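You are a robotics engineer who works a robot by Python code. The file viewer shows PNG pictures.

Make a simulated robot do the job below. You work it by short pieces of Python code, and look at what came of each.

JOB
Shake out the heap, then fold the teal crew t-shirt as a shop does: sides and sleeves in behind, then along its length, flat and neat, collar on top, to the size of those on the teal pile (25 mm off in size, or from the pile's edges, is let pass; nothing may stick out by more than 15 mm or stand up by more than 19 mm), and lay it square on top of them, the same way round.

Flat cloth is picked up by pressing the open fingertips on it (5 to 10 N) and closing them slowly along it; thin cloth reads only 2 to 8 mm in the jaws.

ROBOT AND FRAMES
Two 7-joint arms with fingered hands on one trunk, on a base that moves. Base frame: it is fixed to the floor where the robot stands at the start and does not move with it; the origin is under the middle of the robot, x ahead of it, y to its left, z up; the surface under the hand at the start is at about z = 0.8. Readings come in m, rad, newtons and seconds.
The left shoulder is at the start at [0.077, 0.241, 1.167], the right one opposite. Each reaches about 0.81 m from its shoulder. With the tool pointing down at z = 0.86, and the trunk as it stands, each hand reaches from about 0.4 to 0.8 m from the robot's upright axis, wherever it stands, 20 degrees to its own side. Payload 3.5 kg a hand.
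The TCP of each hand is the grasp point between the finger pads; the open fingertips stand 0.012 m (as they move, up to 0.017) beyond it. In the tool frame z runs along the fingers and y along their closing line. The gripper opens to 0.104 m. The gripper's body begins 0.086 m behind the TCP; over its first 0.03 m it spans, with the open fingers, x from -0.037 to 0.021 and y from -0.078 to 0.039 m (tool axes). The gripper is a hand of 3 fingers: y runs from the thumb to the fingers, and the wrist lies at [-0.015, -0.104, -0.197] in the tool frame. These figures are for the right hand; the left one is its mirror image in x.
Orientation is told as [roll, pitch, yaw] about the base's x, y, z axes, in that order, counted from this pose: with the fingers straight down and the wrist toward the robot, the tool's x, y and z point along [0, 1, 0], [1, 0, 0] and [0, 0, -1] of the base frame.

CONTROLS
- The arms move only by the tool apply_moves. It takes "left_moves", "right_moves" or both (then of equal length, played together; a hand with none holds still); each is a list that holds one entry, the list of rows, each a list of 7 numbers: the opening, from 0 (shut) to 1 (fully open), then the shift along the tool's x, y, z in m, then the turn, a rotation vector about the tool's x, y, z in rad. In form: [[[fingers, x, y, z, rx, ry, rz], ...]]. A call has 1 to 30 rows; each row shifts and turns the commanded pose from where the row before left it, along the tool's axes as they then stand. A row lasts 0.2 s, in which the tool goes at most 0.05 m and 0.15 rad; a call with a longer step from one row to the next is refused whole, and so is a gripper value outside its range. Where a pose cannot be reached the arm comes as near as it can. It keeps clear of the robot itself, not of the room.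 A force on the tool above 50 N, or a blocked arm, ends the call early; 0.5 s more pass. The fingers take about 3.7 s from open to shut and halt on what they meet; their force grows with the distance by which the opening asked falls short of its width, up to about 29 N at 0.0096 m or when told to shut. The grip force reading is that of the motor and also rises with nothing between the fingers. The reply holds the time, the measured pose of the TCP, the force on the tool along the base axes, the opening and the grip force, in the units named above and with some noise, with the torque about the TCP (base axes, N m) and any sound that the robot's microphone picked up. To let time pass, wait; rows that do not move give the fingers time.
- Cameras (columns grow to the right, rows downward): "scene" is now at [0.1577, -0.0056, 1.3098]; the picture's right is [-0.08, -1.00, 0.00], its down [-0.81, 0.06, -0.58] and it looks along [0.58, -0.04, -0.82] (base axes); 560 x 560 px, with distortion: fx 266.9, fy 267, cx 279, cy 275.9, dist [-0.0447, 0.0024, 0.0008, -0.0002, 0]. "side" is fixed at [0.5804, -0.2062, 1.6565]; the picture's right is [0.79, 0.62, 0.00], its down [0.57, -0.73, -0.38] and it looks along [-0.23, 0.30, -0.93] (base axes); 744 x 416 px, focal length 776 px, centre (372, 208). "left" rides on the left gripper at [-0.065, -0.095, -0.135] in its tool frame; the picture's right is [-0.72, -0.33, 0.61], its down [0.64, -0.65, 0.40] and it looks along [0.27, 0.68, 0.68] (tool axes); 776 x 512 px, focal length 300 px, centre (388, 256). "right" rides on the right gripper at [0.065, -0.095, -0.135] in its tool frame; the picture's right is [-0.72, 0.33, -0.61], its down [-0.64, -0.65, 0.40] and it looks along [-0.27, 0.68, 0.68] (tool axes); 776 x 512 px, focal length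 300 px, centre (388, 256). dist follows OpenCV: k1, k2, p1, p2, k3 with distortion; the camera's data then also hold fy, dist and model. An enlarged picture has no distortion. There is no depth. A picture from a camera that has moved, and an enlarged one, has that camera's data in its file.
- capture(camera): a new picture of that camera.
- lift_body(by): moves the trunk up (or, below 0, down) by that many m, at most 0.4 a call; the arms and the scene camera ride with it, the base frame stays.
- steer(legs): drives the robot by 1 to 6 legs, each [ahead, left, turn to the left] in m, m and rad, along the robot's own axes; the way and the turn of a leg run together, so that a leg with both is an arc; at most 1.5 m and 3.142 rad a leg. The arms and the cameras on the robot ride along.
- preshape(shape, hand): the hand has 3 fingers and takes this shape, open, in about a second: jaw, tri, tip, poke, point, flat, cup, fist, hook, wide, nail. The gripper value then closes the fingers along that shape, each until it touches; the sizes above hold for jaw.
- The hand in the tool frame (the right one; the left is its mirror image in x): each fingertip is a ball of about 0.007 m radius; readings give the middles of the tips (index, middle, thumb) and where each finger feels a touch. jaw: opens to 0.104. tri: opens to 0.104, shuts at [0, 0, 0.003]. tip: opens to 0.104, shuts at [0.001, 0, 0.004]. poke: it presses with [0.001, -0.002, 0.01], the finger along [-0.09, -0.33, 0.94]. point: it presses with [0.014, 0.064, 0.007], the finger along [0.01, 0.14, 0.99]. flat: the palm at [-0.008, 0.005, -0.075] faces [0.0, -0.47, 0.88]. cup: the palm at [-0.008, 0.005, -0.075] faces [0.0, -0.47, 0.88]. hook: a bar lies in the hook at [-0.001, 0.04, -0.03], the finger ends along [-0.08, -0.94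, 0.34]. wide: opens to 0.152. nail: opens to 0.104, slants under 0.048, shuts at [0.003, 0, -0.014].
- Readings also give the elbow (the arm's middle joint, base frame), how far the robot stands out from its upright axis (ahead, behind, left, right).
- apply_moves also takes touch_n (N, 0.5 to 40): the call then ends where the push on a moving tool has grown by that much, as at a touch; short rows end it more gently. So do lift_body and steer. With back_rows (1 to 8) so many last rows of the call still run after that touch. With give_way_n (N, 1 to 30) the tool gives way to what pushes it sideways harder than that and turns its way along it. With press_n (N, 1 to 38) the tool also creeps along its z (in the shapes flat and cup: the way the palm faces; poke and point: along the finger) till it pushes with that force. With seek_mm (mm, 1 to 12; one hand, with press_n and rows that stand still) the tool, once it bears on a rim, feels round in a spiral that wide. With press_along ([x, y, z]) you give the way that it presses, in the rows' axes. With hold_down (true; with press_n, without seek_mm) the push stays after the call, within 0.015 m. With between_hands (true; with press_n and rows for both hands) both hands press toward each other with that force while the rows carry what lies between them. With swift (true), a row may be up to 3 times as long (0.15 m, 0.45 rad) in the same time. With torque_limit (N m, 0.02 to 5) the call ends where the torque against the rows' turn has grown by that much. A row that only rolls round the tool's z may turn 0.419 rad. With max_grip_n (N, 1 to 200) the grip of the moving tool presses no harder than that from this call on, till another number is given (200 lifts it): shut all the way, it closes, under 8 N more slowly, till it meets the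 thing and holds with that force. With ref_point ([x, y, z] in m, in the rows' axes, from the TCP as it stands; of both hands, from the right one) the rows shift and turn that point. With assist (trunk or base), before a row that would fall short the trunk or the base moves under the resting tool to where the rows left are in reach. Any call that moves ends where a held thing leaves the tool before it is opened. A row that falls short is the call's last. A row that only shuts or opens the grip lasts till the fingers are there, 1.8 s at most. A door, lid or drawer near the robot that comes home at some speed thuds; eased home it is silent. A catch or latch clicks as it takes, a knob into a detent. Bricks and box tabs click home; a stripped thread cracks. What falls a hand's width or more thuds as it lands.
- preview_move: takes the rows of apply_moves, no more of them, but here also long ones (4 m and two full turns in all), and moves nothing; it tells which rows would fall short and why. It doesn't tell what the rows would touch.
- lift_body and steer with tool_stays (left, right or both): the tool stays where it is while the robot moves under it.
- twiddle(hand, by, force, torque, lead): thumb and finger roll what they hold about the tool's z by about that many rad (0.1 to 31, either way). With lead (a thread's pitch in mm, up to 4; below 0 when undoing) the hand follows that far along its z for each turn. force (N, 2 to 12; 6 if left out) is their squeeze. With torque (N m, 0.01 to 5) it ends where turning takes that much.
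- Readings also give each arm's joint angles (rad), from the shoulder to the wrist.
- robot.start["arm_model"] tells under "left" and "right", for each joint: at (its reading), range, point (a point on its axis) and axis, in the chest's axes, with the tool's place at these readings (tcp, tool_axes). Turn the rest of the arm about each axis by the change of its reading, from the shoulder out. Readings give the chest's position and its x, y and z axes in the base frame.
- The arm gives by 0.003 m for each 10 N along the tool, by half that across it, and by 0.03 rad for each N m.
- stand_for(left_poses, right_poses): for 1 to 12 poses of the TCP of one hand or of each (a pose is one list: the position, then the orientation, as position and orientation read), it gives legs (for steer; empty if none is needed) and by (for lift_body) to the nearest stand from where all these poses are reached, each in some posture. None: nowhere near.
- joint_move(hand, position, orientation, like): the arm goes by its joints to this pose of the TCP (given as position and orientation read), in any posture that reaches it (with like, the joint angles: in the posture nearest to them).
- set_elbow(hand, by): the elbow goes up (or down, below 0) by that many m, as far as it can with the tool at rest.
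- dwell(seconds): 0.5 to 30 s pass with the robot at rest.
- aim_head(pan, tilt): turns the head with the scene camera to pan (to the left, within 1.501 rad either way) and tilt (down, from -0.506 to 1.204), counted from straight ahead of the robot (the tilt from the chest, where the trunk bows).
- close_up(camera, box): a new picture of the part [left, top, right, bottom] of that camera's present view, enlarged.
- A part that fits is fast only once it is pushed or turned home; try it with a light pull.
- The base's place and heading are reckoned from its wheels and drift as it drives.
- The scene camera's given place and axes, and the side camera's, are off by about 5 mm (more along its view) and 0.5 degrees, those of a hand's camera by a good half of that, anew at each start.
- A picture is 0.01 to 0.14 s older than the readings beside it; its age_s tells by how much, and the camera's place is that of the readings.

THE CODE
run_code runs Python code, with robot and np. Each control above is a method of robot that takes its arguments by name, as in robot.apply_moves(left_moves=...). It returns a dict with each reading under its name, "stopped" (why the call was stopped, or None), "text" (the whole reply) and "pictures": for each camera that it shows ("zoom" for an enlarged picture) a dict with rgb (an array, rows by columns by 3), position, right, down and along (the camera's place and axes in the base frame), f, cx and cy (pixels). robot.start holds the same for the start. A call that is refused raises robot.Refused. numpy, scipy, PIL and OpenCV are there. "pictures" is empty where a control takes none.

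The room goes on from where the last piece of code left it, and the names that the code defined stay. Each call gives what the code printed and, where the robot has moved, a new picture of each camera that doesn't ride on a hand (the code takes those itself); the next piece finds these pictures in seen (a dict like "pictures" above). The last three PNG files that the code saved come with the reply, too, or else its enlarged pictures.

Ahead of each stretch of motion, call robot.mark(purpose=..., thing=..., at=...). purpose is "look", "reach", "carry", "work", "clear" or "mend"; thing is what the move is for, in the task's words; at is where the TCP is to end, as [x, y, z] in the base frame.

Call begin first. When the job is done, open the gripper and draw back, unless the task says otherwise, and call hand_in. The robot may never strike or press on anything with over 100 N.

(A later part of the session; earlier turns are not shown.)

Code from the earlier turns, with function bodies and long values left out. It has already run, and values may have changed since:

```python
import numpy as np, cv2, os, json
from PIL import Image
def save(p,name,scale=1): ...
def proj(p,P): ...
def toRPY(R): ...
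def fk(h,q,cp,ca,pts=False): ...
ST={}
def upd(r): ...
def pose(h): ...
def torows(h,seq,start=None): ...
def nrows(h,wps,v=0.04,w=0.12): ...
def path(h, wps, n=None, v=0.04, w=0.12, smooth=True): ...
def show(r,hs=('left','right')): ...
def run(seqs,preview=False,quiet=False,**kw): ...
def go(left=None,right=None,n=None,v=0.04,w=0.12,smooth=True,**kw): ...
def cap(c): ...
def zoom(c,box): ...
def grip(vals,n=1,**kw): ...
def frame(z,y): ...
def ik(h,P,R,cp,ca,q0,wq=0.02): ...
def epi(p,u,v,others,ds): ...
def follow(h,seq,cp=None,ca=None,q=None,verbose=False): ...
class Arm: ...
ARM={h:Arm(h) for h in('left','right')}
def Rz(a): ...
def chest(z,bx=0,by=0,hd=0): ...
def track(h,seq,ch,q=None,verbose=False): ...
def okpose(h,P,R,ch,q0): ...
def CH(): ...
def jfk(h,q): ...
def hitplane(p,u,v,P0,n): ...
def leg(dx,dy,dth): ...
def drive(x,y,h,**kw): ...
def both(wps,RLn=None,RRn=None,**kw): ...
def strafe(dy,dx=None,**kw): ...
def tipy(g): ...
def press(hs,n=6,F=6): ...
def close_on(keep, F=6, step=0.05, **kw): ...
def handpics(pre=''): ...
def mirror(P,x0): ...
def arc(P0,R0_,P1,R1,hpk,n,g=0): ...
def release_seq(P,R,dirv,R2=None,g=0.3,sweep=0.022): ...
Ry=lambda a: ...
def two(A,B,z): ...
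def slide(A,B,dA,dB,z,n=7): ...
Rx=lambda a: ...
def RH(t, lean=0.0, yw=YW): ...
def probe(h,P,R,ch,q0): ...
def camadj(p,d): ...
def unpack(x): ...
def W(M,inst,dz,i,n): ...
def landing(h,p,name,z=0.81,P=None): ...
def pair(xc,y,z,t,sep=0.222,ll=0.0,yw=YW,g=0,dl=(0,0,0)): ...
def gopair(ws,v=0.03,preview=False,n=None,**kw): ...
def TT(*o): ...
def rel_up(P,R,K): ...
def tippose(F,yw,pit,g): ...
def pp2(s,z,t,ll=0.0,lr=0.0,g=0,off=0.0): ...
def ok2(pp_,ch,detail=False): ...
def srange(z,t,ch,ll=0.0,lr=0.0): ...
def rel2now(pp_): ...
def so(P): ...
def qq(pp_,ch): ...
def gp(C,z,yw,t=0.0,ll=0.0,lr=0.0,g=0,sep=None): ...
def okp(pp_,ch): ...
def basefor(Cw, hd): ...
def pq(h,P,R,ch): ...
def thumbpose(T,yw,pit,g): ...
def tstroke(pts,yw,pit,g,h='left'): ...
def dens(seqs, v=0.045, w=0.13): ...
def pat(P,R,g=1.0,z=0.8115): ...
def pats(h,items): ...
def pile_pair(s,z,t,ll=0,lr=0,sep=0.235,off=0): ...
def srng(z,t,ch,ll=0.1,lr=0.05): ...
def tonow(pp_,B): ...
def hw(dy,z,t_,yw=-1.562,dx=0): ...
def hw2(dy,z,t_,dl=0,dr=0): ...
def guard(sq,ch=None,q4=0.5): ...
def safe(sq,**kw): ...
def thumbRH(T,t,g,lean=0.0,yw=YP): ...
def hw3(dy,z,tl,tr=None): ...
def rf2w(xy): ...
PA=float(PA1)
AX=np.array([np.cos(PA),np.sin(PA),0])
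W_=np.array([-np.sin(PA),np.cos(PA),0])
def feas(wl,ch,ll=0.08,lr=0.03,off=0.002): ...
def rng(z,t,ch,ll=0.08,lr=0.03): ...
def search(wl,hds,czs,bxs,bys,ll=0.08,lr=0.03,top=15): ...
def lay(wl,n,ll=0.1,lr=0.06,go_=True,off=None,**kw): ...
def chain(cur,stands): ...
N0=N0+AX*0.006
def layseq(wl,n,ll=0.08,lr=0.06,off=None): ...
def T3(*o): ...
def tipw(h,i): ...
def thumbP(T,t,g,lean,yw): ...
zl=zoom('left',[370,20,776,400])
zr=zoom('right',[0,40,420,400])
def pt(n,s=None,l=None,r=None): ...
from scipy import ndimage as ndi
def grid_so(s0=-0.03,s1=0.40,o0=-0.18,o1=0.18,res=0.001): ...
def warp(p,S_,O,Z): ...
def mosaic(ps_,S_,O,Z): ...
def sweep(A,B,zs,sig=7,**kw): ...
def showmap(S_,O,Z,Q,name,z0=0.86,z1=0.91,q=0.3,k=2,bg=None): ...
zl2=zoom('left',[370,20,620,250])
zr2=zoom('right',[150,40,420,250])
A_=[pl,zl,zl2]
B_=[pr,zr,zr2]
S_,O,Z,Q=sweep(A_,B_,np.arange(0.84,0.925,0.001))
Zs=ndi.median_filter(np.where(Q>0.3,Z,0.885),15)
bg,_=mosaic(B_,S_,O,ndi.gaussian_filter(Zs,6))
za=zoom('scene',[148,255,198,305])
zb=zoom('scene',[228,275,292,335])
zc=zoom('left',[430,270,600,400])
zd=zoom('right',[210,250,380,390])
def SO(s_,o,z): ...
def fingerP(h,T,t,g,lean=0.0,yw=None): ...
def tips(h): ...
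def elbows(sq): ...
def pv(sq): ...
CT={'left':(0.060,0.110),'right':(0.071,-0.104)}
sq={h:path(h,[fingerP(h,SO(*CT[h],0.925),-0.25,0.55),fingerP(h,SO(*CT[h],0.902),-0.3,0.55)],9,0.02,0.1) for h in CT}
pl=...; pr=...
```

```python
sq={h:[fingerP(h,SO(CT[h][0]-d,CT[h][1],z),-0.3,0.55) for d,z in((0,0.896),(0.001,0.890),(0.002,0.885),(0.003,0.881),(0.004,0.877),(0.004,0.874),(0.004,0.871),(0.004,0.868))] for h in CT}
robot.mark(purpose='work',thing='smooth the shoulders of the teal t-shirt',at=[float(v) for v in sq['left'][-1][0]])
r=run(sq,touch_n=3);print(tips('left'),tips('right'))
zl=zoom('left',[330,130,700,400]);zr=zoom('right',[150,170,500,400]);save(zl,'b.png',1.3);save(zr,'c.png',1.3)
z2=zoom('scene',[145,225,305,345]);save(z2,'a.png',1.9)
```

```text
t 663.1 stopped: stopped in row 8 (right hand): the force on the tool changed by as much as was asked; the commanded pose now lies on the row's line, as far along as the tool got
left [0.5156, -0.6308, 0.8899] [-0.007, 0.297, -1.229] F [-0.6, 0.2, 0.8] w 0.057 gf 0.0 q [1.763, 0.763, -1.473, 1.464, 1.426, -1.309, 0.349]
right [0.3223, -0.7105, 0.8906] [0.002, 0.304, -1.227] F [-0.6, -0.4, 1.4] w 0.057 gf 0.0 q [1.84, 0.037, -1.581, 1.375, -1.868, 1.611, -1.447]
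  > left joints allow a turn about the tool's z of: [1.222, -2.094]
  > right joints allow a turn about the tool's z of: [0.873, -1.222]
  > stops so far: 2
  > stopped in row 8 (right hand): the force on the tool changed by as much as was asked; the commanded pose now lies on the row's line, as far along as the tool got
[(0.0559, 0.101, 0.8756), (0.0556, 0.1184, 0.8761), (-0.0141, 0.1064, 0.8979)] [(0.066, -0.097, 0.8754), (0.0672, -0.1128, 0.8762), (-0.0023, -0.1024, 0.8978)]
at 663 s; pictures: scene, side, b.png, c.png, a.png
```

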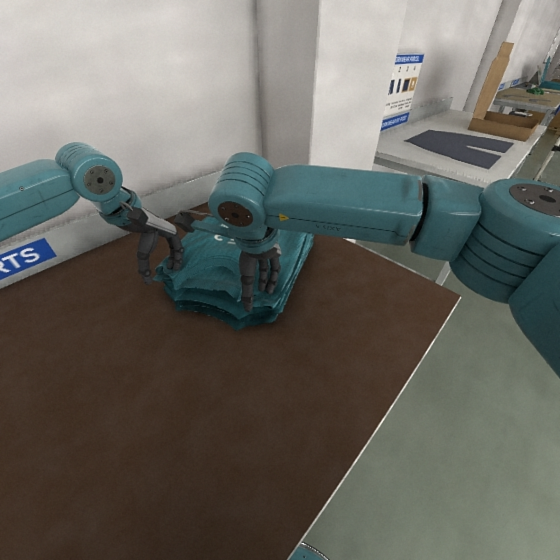

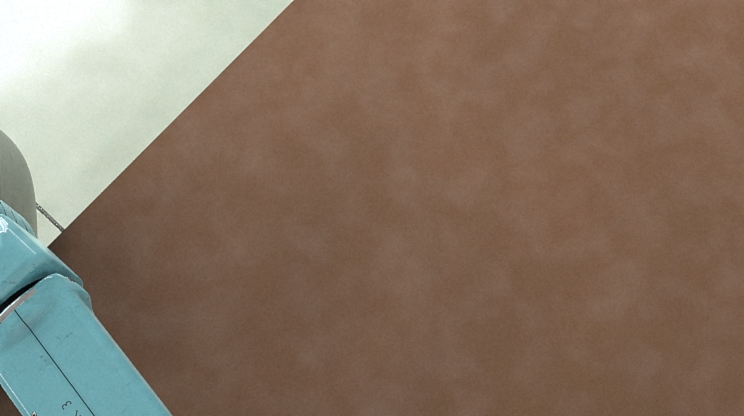

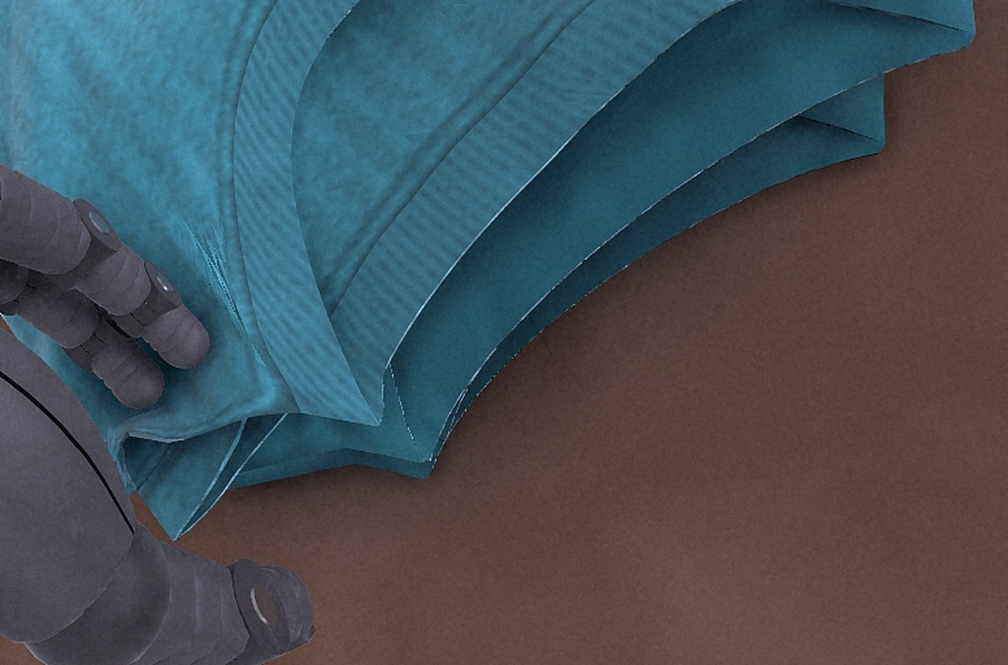

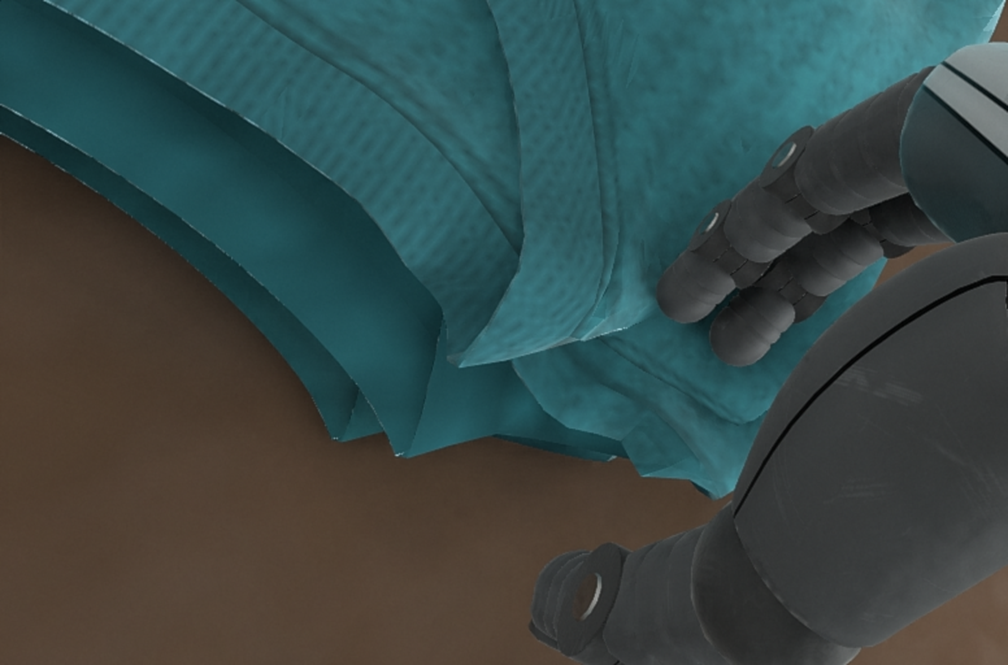

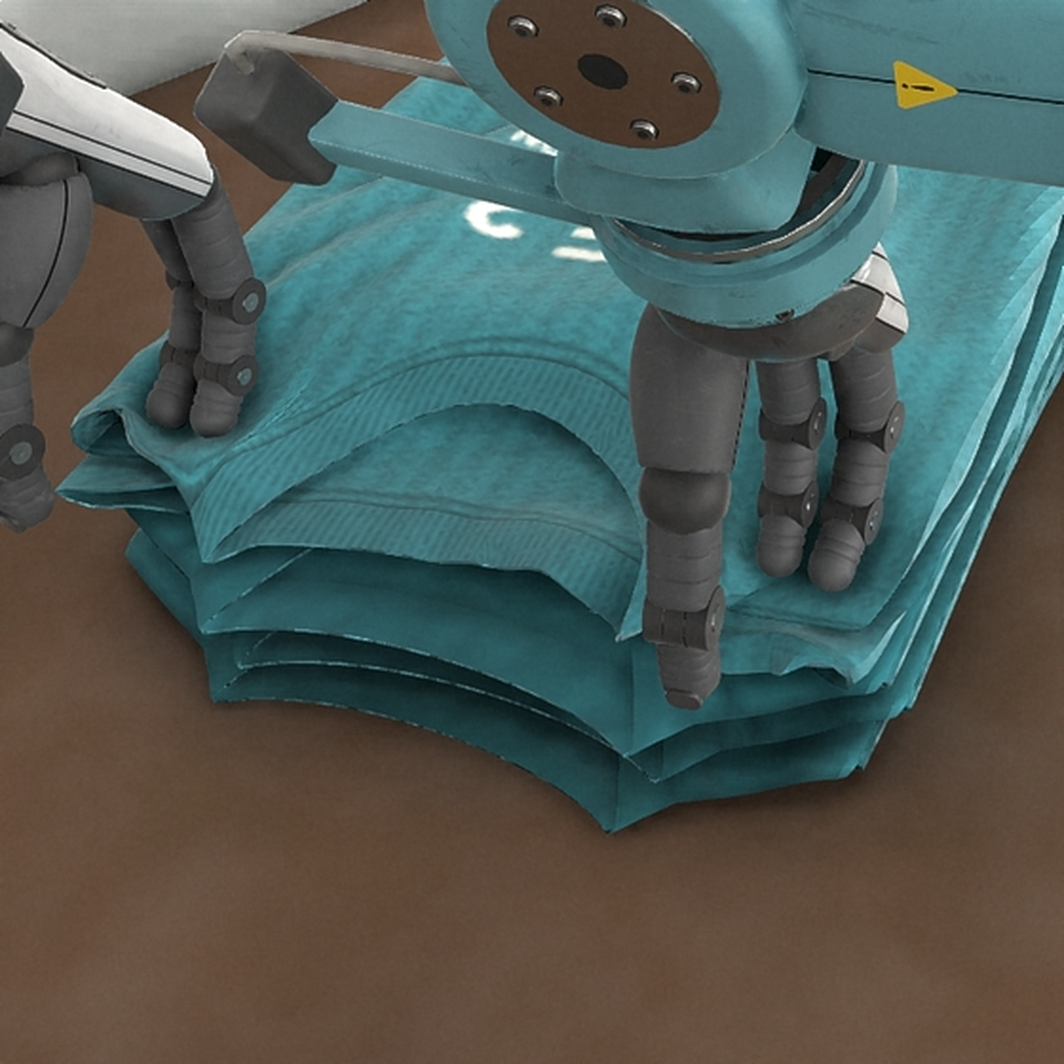

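```python
sq={'left':[fingerP('left',SO(0.056-d,0.110,0.8752),-0.3,0.55) for d in(0.0,0.002,0.004,0.006,0.008)],
    'right':[fingerP('right',SO(0.0665-d,-0.1045,z),-0.3,0.55) for d,z in((0.0,0.8772),(0.003,0.8772),(0.0065,0.8772),(0.010,0.8772),(0.013,0.8772))]}
robot.mark(purpose='work',thing='smooth the shoulders of the teal t-shirt',at=[float(v) for v in sq['left'][-1][0]])
r=run(sq);print(tips('left'),tips('right'))
zl=zoom('left',[330,130,700,400]);zr=zoom('right',[150,170,500,400]);save(zl,'b.png',1.3);save(zr,'c.png',1.3)
z2=zoom('scene',[145,225,305,345]);save(z2,'a.png',1.9)
```

```text
t 664.6 stopped: None
left [0.5141, -0.6235, 0.8891] [0.002, 0.3, -1.236] F [-0.3, -0.3, 1.3] w 0.0573 gf 0.1 q [1.759, 0.784, -1.473, 1.499, 1.419, -1.312, 0.353]
right [0.3182, -0.6978, 0.8908] [0.002, 0.302, -1.236] F [0.2, -1.1, -0.3] w 0.057 gf 0.0 q [1.841, 0.03, -1.581, 1.417, -1.866, 1.628, -1.393]
  > left joints allow a turn about the tool's z of: [1.222, -2.094]
  > right joints allow a turn about the tool's z of: [0.873, -1.396]
  > stops so far: 2
[(0.048, 0.1023, 0.8746), (0.0482, 0.1178, 0.8752), (-0.0215, 0.1077, 0.8972)] [(0.0537, -0.0957, 0.8758), (0.0526, -0.1122, 0.8762), (-0.0156, -0.1017, 0.8979)]
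at 665 s; pictures: scene, side, b.png, c.png, a.png
```

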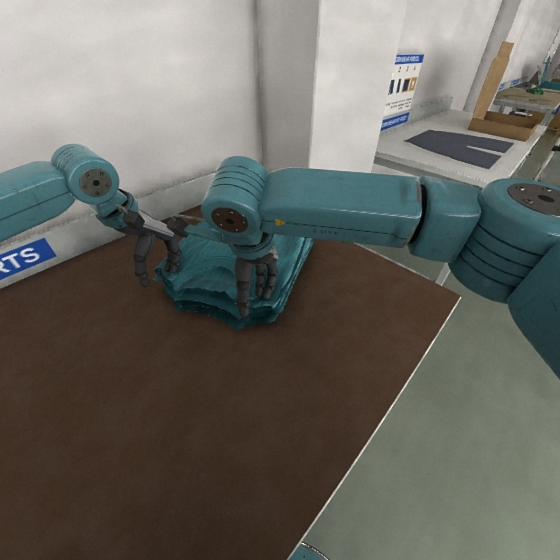

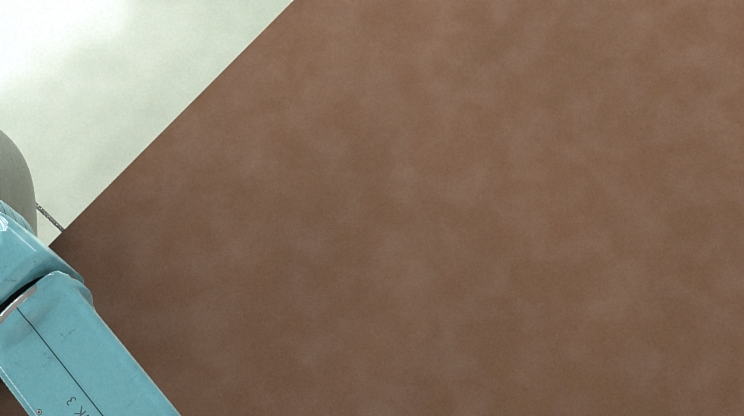

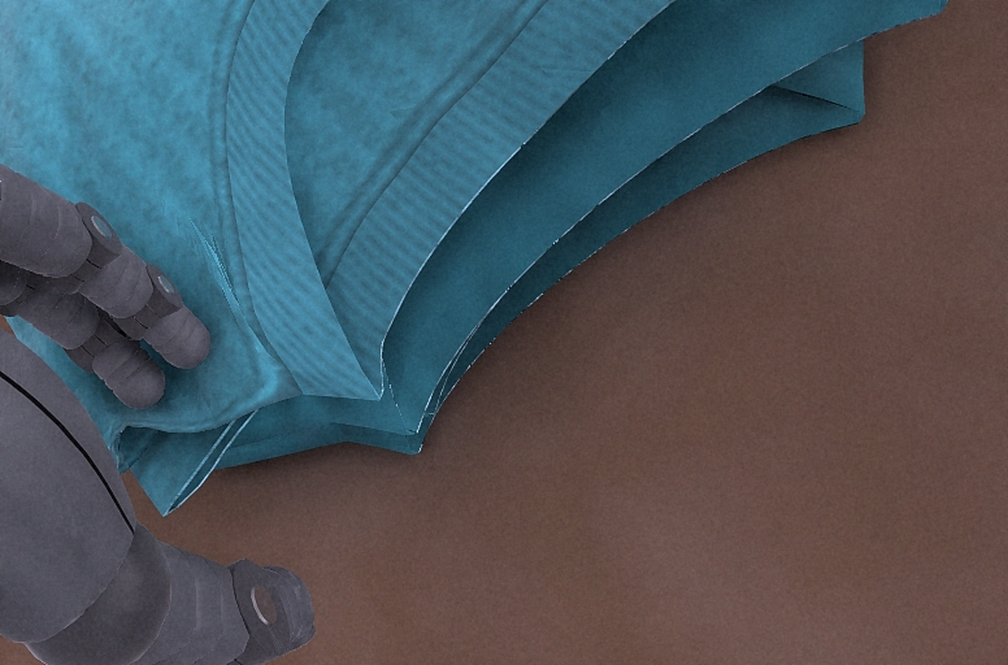

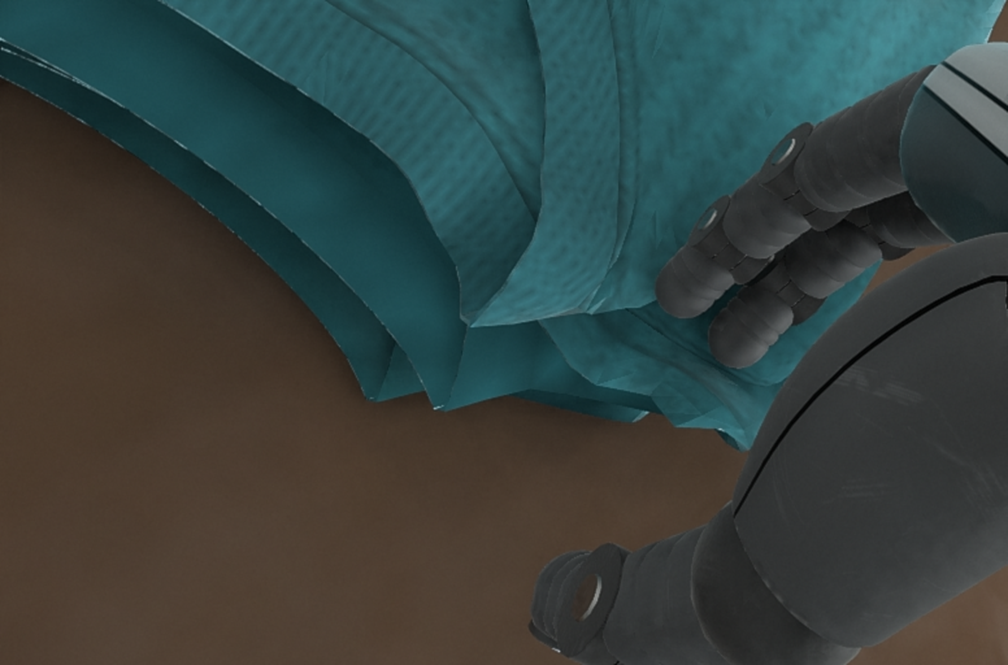

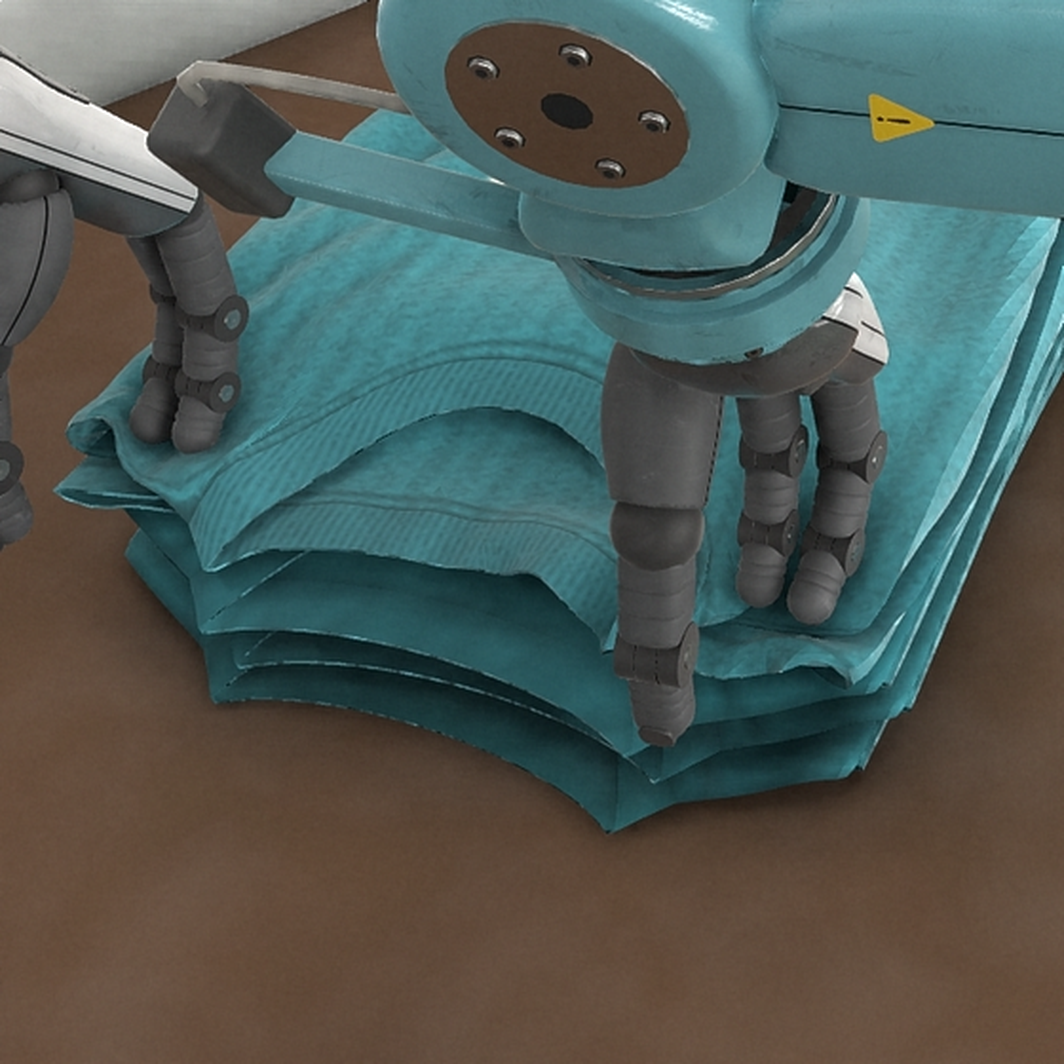

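```python
S,L_,R_=(z2,1.9),(zl,1.3),(zr,1.3)
pt('neck tip L',(209,570),(379,399),None)
pt('pile neck L',(202,632),(419,433),None)
pt('neck tip R',(607,652),None,(470,327))
pt('hem corner L',(54,490),(165,516),None)
pt('shoulder L outer',(68,432),(120,468),None)
pt('shoulder L top',(105,419),(122,426),None)
pt('shoulder L mid',(135,480),(185,429),None)
pt('hem corner R',(850,686),None,(748,450))
pt('hem R2',(776,674),None,(675,427))
pt('shoulder R',(868,624),None,(775,384))
pt('back neck kink',(530,573),None,(395,165))
```

```text
neck tip L             (0.0092, 0.0735, 0.8598) [0.0008 0.0008]
pile neck L            (-0.0006, 0.0739, 0.8414) [0.0002 0.0002]
neck tip R             (0.0176, -0.063, 0.8685) [0.0007 0.0007]
hem corner L           (0.019, 0.1403, 0.8631) [0.0006 0.0006]
shoulder L outer       (0.031, 0.1368, 0.8798) [0.0004 0.0004]
shoulder L top         (0.0401, 0.1299, 0.88) [0.0001 0.0001]
shoulder L mid         (0.0371, 0.1245, 0.857) [0.0003 0.0003]
hem corner R           (0.0346, -0.1338, 0.8666) [0.001 0.001]
hem R2                 (0.0273, -0.1133, 0.87) [0.0001 0.0001]
shoulder R             (0.0528, -0.1308, 0.8706) [0.0011 0.0011]
back neck kink         (0.0321, -0.0304, 0.8755) [0.0005 0.0005]
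at 665 s; pictures: none, as the robot has not moved
```

```python
KL=[(0.048,0.112,0.884),(0.047,0.121,0.893),(0.046,0.127,0.893),(0.046,0.127,0.884),(0.046,0.127,0.877),(0.046,0.127,0.873),(0.046,0.127,0.871),(0.046,0.127,0.871),(0.046,0.127,0.871),(0.046,0.127,0.874),(0.046,0.127,0.882)]
KR=[(0.054,-0.105,0.885),(0.063,-0.107,0.893),(0.072,-0.109,0.891),(0.072,-0.109,0.882),(0.072,-0.109,0.877),(0.072,-0.109,0.8752),(0.069,-0.109,0.875),(0.066,-0.1095,0.875),(0.063,-0.11,0.875),(0.060,-0.11,0.875),(0.059,-0.11,0.875)]
sq={'left':[fingerP('left',SO(*k_),-0.3,0.55) for k_ in KL],'right':[fingerP('right',SO(*k_),-0.3,0.55) for k_ in KR]}
robot.mark(purpose='work',thing='smooth the shoulders of the teal t-shirt',at=[float(v) for v in sq['left'][-1][0]])
r=run(sq);print(tips('left'),tips('right'))
zl=zoom('left',[330,130,700,400]);zr=zoom('right',[150,170,500,400]);save(zl,'b.png',1.3);save(zr,'c.png',1.3)
z2=zoom('scene',[145,225,305,345]);save(z2,'a.png',1.9)
```

```text
t 667.6 stopped: None
left [0.5292, -0.6157, 0.8952] [0.0, 0.3, -1.227] F [-0.6, 0.4, 0.6] w 0.057 gf 0.1 q [1.758, 0.803, -1.449, 1.47, 1.429, -1.33, 0.307]
right [0.3143, -0.7056, 0.8895] [-0.002, 0.297, -1.232] F [0.0, -1.3, 1.6] w 0.0573 gf 0.0 q [1.843, 0.051, -1.588, 1.429, -1.869, 1.623, -1.405]
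  > left joints allow a turn about the tool's z of: [1.222, -2.094]
  > right joints allow a turn about the tool's z of: [0.873, -1.222]
  > stops so far: 2
[(0.0455, 0.1187, 0.8814), (0.0457, 0.1349, 0.8813), (-0.0238, 0.1242, 0.9033)] [(0.0598, -0.1019, 0.8747), (0.0599, -0.1178, 0.8753), (-0.0096, -0.1081, 0.8964)]
at 668 s; pictures: scene, side, b.png, c.png, a.png
```

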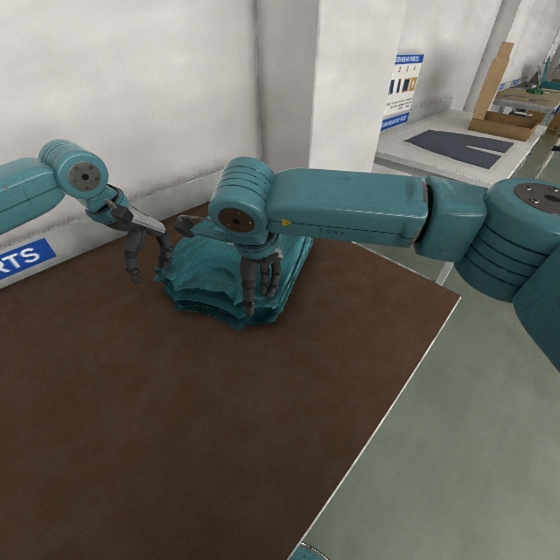

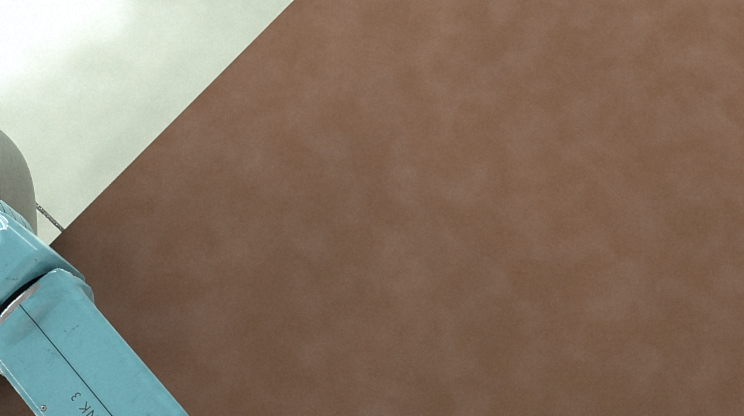

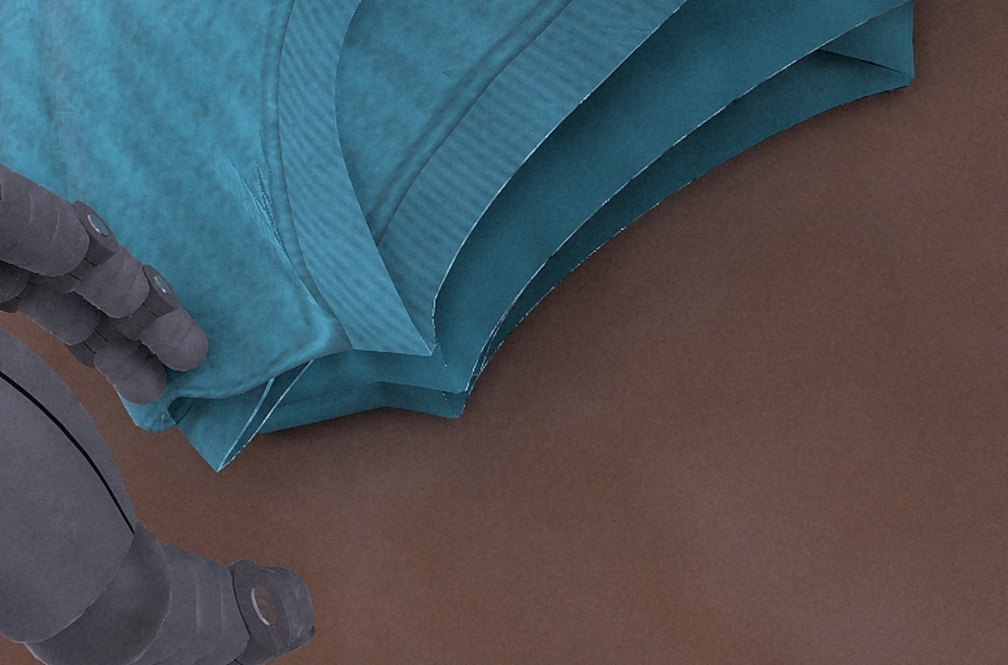

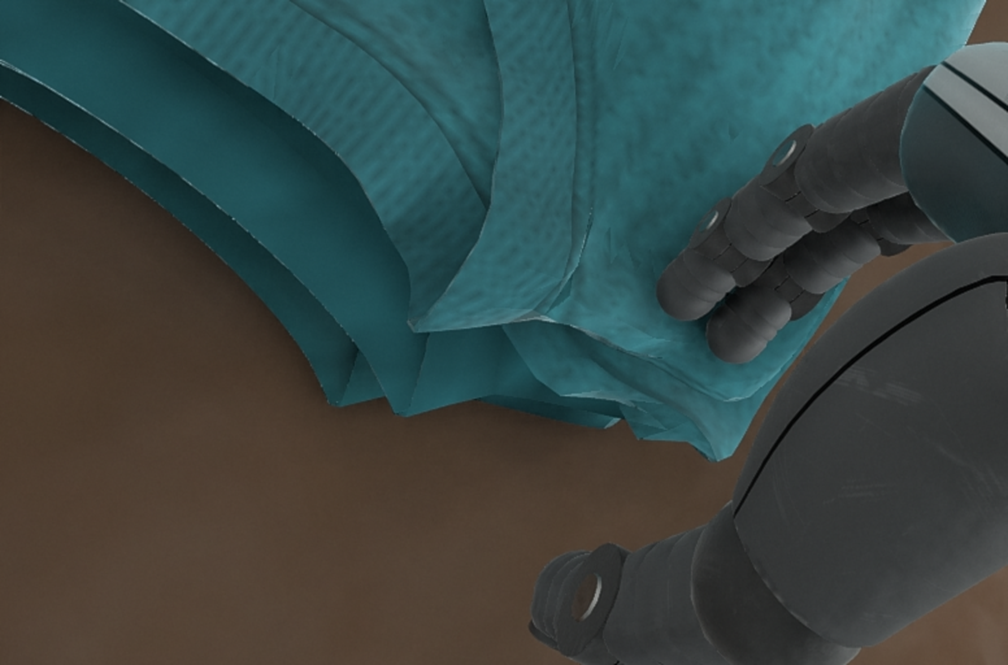

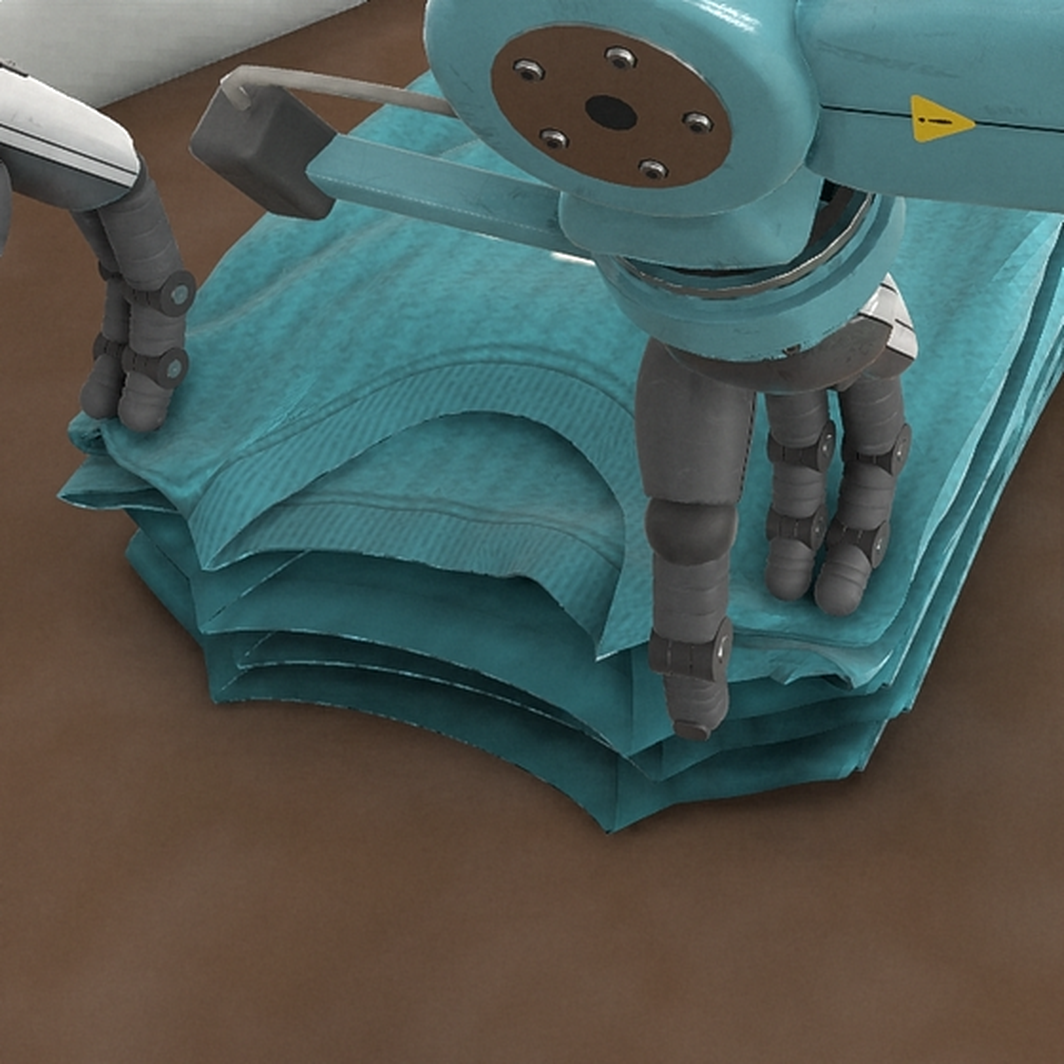

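```python
S,L_,R_=(z2,1.9),(zl,1.3),(zr,1.3)
pt('neck tip L',(208,570),(429,355),None)
pt('neck tip R',(597,660),None,(411,332))
pt('hem corner L',(57,496),(217,471),None)
pt('shoulder L outer',(70,440),(150,431),None)
pt('hem corner R',(850,688),None,(716,461))
pt('hem R2',(780,685),None,(638,439))
pt('shoulder R',(876,642),None,(745,397))
zr3=zoom('right',[270,250,420,350]);save(zr3,'b.png',1.4)
z3=zoom('scene',[230,290,290,335]);save(z3,'a.png',1.6)
zl3=zoom('left',[600,0,776,130]);save(zl3,'c.png',1.4)
```

```text
neck tip L             (0.0099, 0.0745, 0.8588) [0.0007 0.0007]
neck tip R             (0.0156, -0.0607, 0.8665) [0.0005 0.0005]
hem corner L           (0.0201, 0.1412, 0.8591) [0.0003 0.0003]
shoulder L outer       (0.041, 0.1517, 0.8629) [0. 0.]
hem corner R           (0.0339, -0.134, 0.8663) [0.0008 0.0008]
hem R2                 (0.0269, -0.1146, 0.8663) [0.0002 0.0002]
shoulder R             (0.0528, -0.1338, 0.8649) [0.0003 0.0003]
at 668 s; pictures: b.png, a.png, c.png
```

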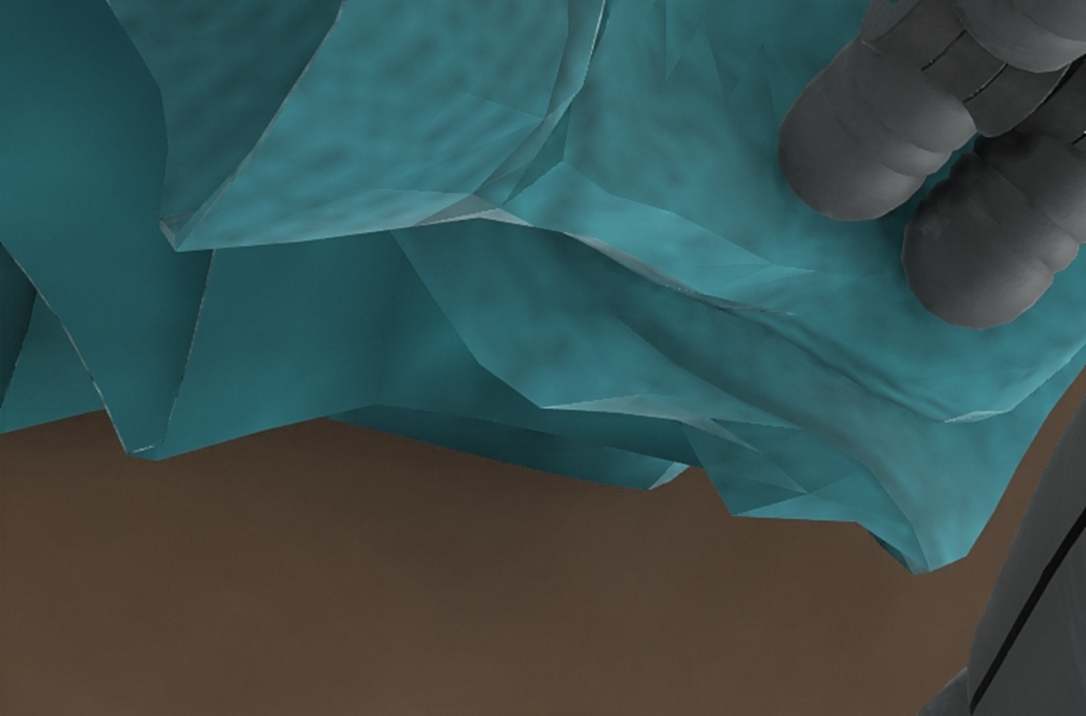

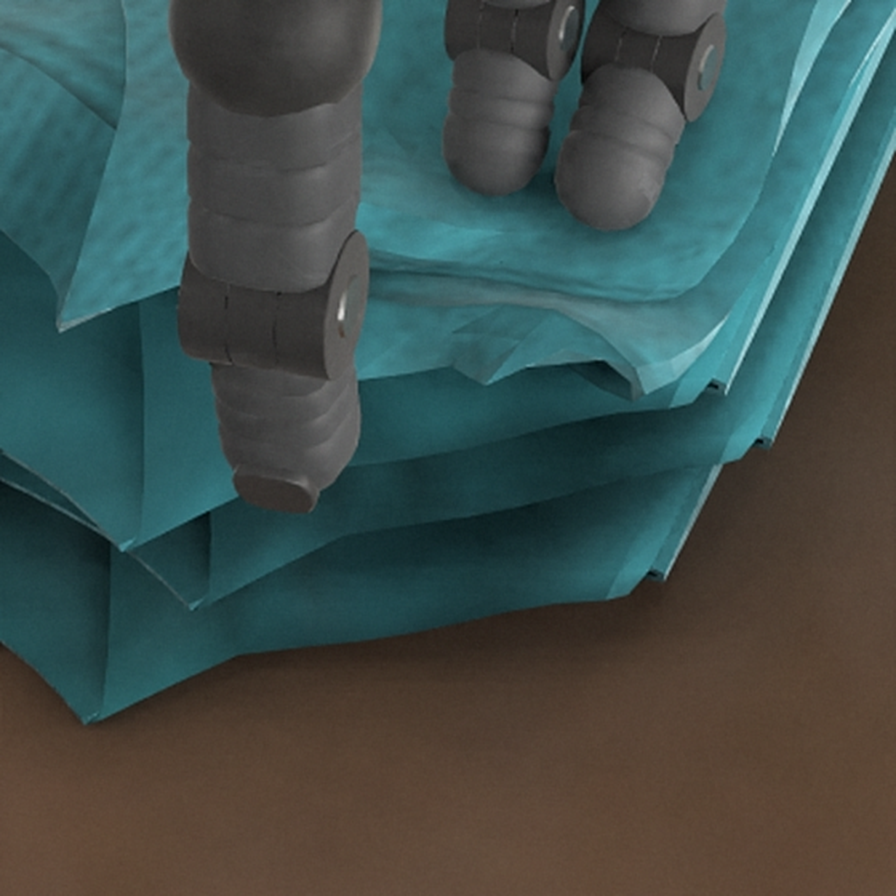

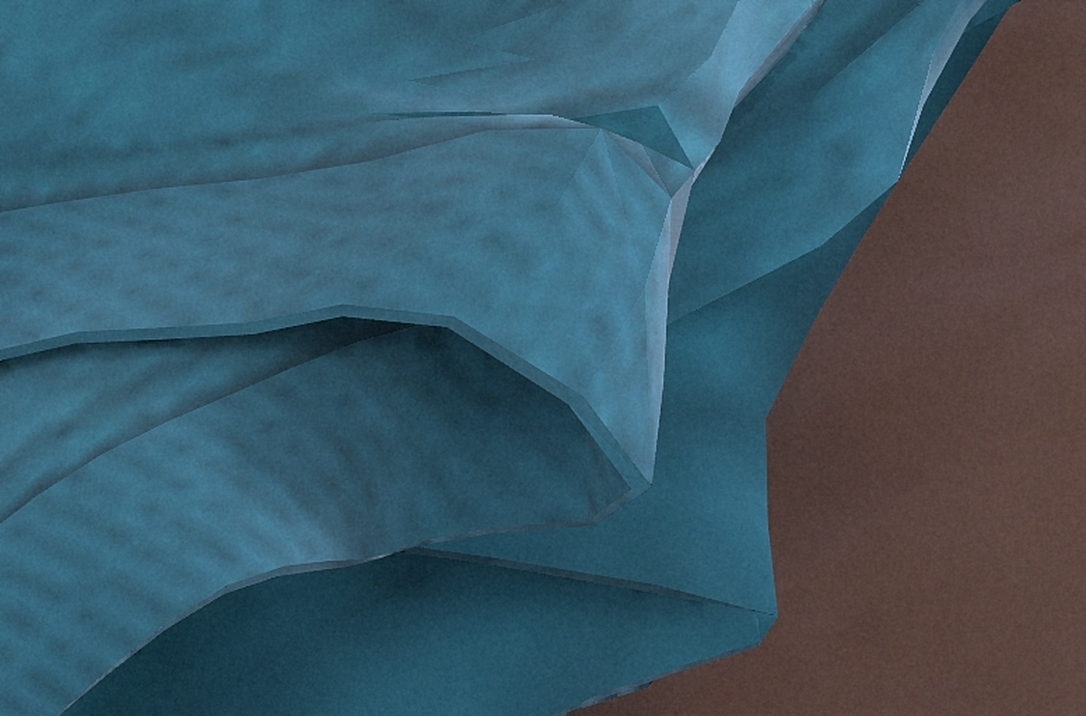

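```python
P,R=pose('right');d=R.T@(-AX*0.00175)
rows=[[0.55,0,0,0,0,0,0]]*3+[[0.55,*[float(v) for v in d],0,0,0]]*4
robot.mark(purpose='work',thing='smooth the shoulders of the teal t-shirt',at=[float(v) for v in P-AX*0.007])
r=upd(robot.apply_moves(right_moves=[rows],press_n=5));show(r,['right']);print(tips('right'))
zr=zoom('right',[150,170,500,400]);save(zr,'c.png',1.3)
z2=zoom('scene',[145,225,305,345]);save(z2,'a.png',1.9)
```

```text
t 669.6 stopped: None
right [0.312, -0.6994, 0.8875] [-0.002, 0.293, -1.232] F [0.3, -2.3, 3.4] w 0.0573 gf 0.1 q [1.841, 0.049, -1.592, 1.452, -1.873, 1.628, -1.379]
  > right joints allow a turn about the tool's z of: [0.873, -1.396]
  > stops so far: 2
[(0.0532, -0.102, 0.8728), (0.0527, -0.119, 0.873), (-0.0162, -0.1082, 0.8943)]
at 670 s; pictures: scene, side, c.png, a.png
```

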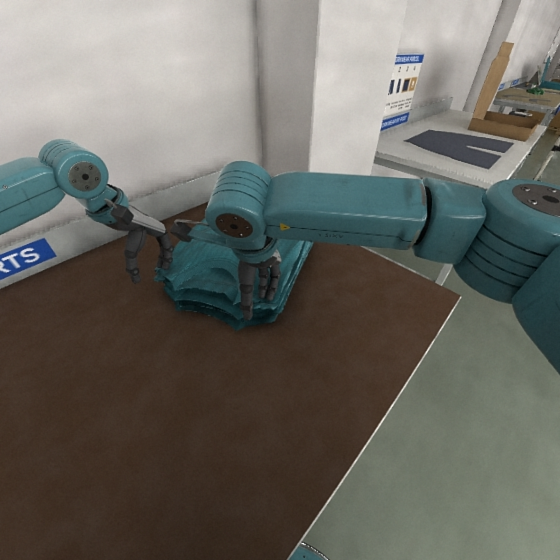

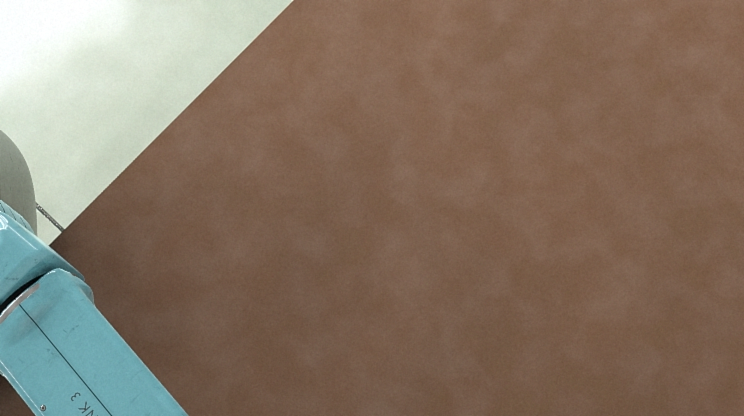

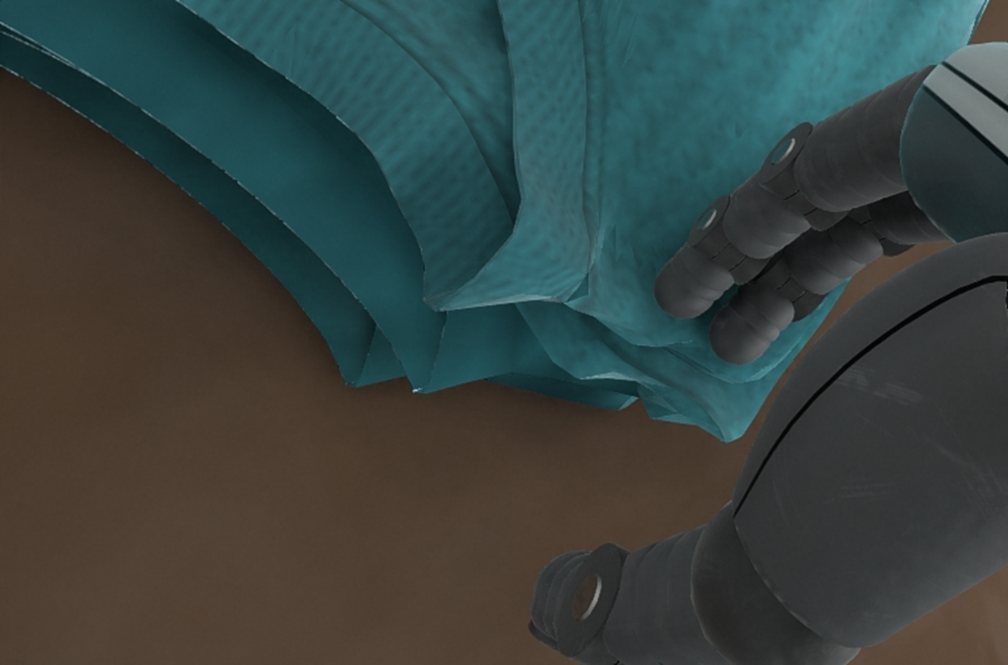

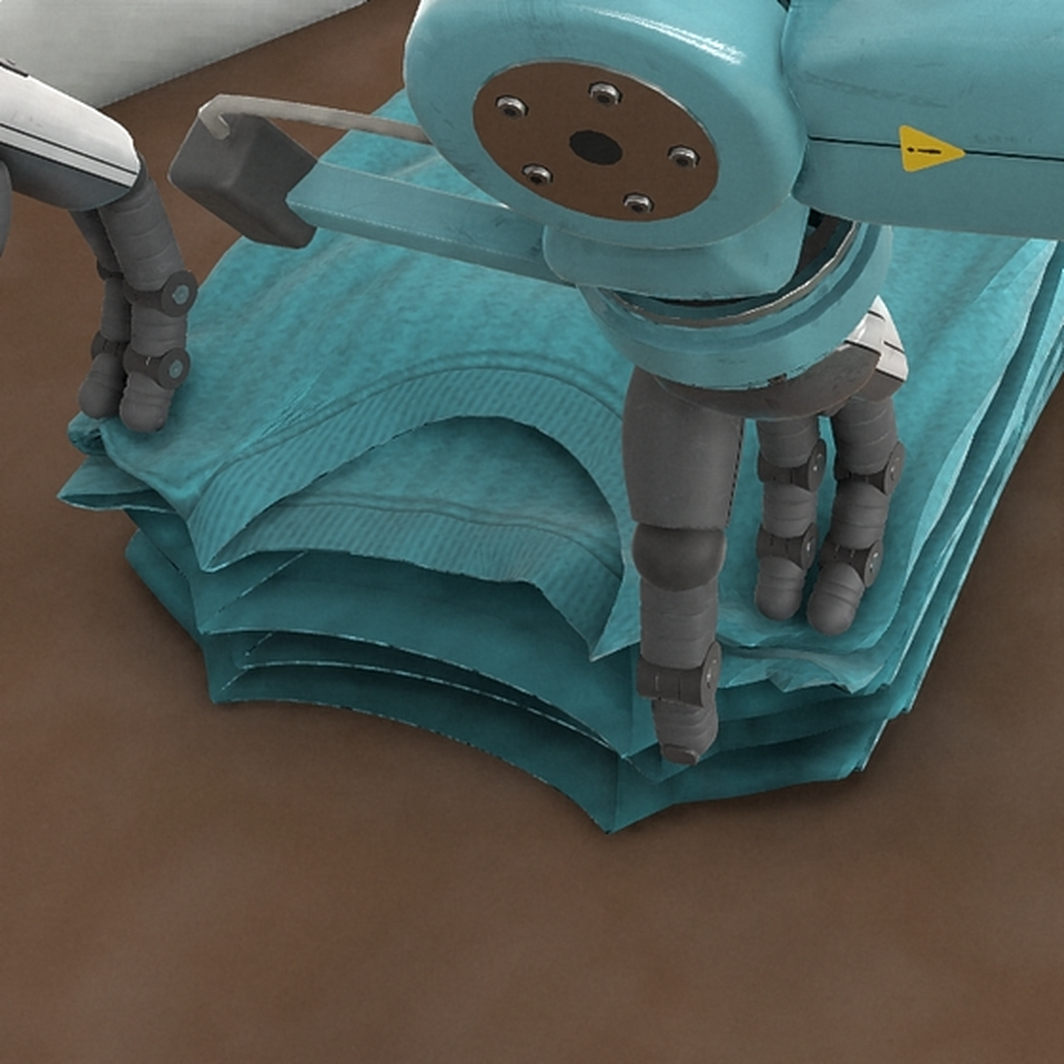

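```python
KL=[(0.047,0.126,0.888),(0.056,0.118,0.894),(0.064,0.112,0.890),(0.064,0.112,0.881),(0.064,0.112,0.875)]
KR=[(0.054,-0.110,0.884),(0.065,-0.111,0.894),(0.078,-0.112,0.891),(0.078,-0.112,0.882),(0.078,-0.112,0.876)]
sq={'left':[fingerP('left',SO(*k_),-0.3,0.55) for k_ in KL],'right':[fingerP('right',SO(*k_),-0.3,0.55) for k_ in KR]}
robot.mark(purpose='work',thing='smooth the shoulders of the teal t-shirt',at=[float(v) for v in sq['left'][-1][0]-AX*0.009])
r=run(sq)
a={}
for h in('left','right'):
    P,R=pose(h);d=R.T@(-AX*0.003);a[h+'_moves']=[[[0.55,0,0,0,0,0,0]]*4+[[0.55,*[float(v) for v in d],0,0,0]]*3]
r=upd(robot.apply_moves(**a,press_n=10));show(r);print(tips('left'),tips('right'))
zl=zoom('left',[330,130,700,400]);zr=zoom('right',[150,170,500,400]);save(zl,'b.png',1.3);save(zr,'c.png',1.3)
z2=zoom('scene',[145,225,305,345]);save(z2,'a.png',1.9)
```

```text
t 671.3 stopped: None
left [0.5208, -0.6378, 0.8898] [0.002, 0.3, -1.236] F [0.2, 0.2, 1.5] w 0.057 gf 0.1 q [1.745, 0.73, -1.445, 1.412, 1.41, -1.325, 0.312]
right [0.3192, -0.7225, 0.8899] [0.002, 0.304, -1.23] F [-0.3, 0.2, 4.3] w 0.0562 gf 0.0 q [1.841, 0.059, -1.588, 1.374, -1.868, 1.6, -1.466]
  > left joints allow a turn about the tool's z of: [1.047, -2.094]
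  > right joints allow a turn about the tool's z of: [0.873, -1.222]
  > stops so far: 2
t 673.2 stopped: None
left [0.5176, -0.6303, 0.8863] [0.0, 0.281, -1.236] F [1.2, -3.3, 9.2] w 0.0585 gf 0.0 q [1.73, 0.771, -1.44, 1.477, 1.395, -1.304, 0.339]
right [0.3162, -0.7149, 0.8888] [0.003, 0.29, -1.23] F [2.0, -3.3, 7.1] w 0.0585 gf 0.1 q [1.841, 0.059, -1.593, 1.412, -1.878, 1.607, -1.426]
  > left joints allow a turn about the tool's z of: [1.222, -2.094]
  > right joints allow a turn about the tool's z of: [0.873, -1.222]
  > stops so far: 2
[(0.0582, 0.1026, 0.8723), (0.056, 0.1189, 0.873), (-0.014, 0.1087, 0.8937)] [(0.0694, -0.1033, 0.8747), (0.071, -0.1192, 0.874), (-0.0002, -0.1095, 0.8955)]
at 673 s; pictures: scene, side, b.png, c.png, a.png
```

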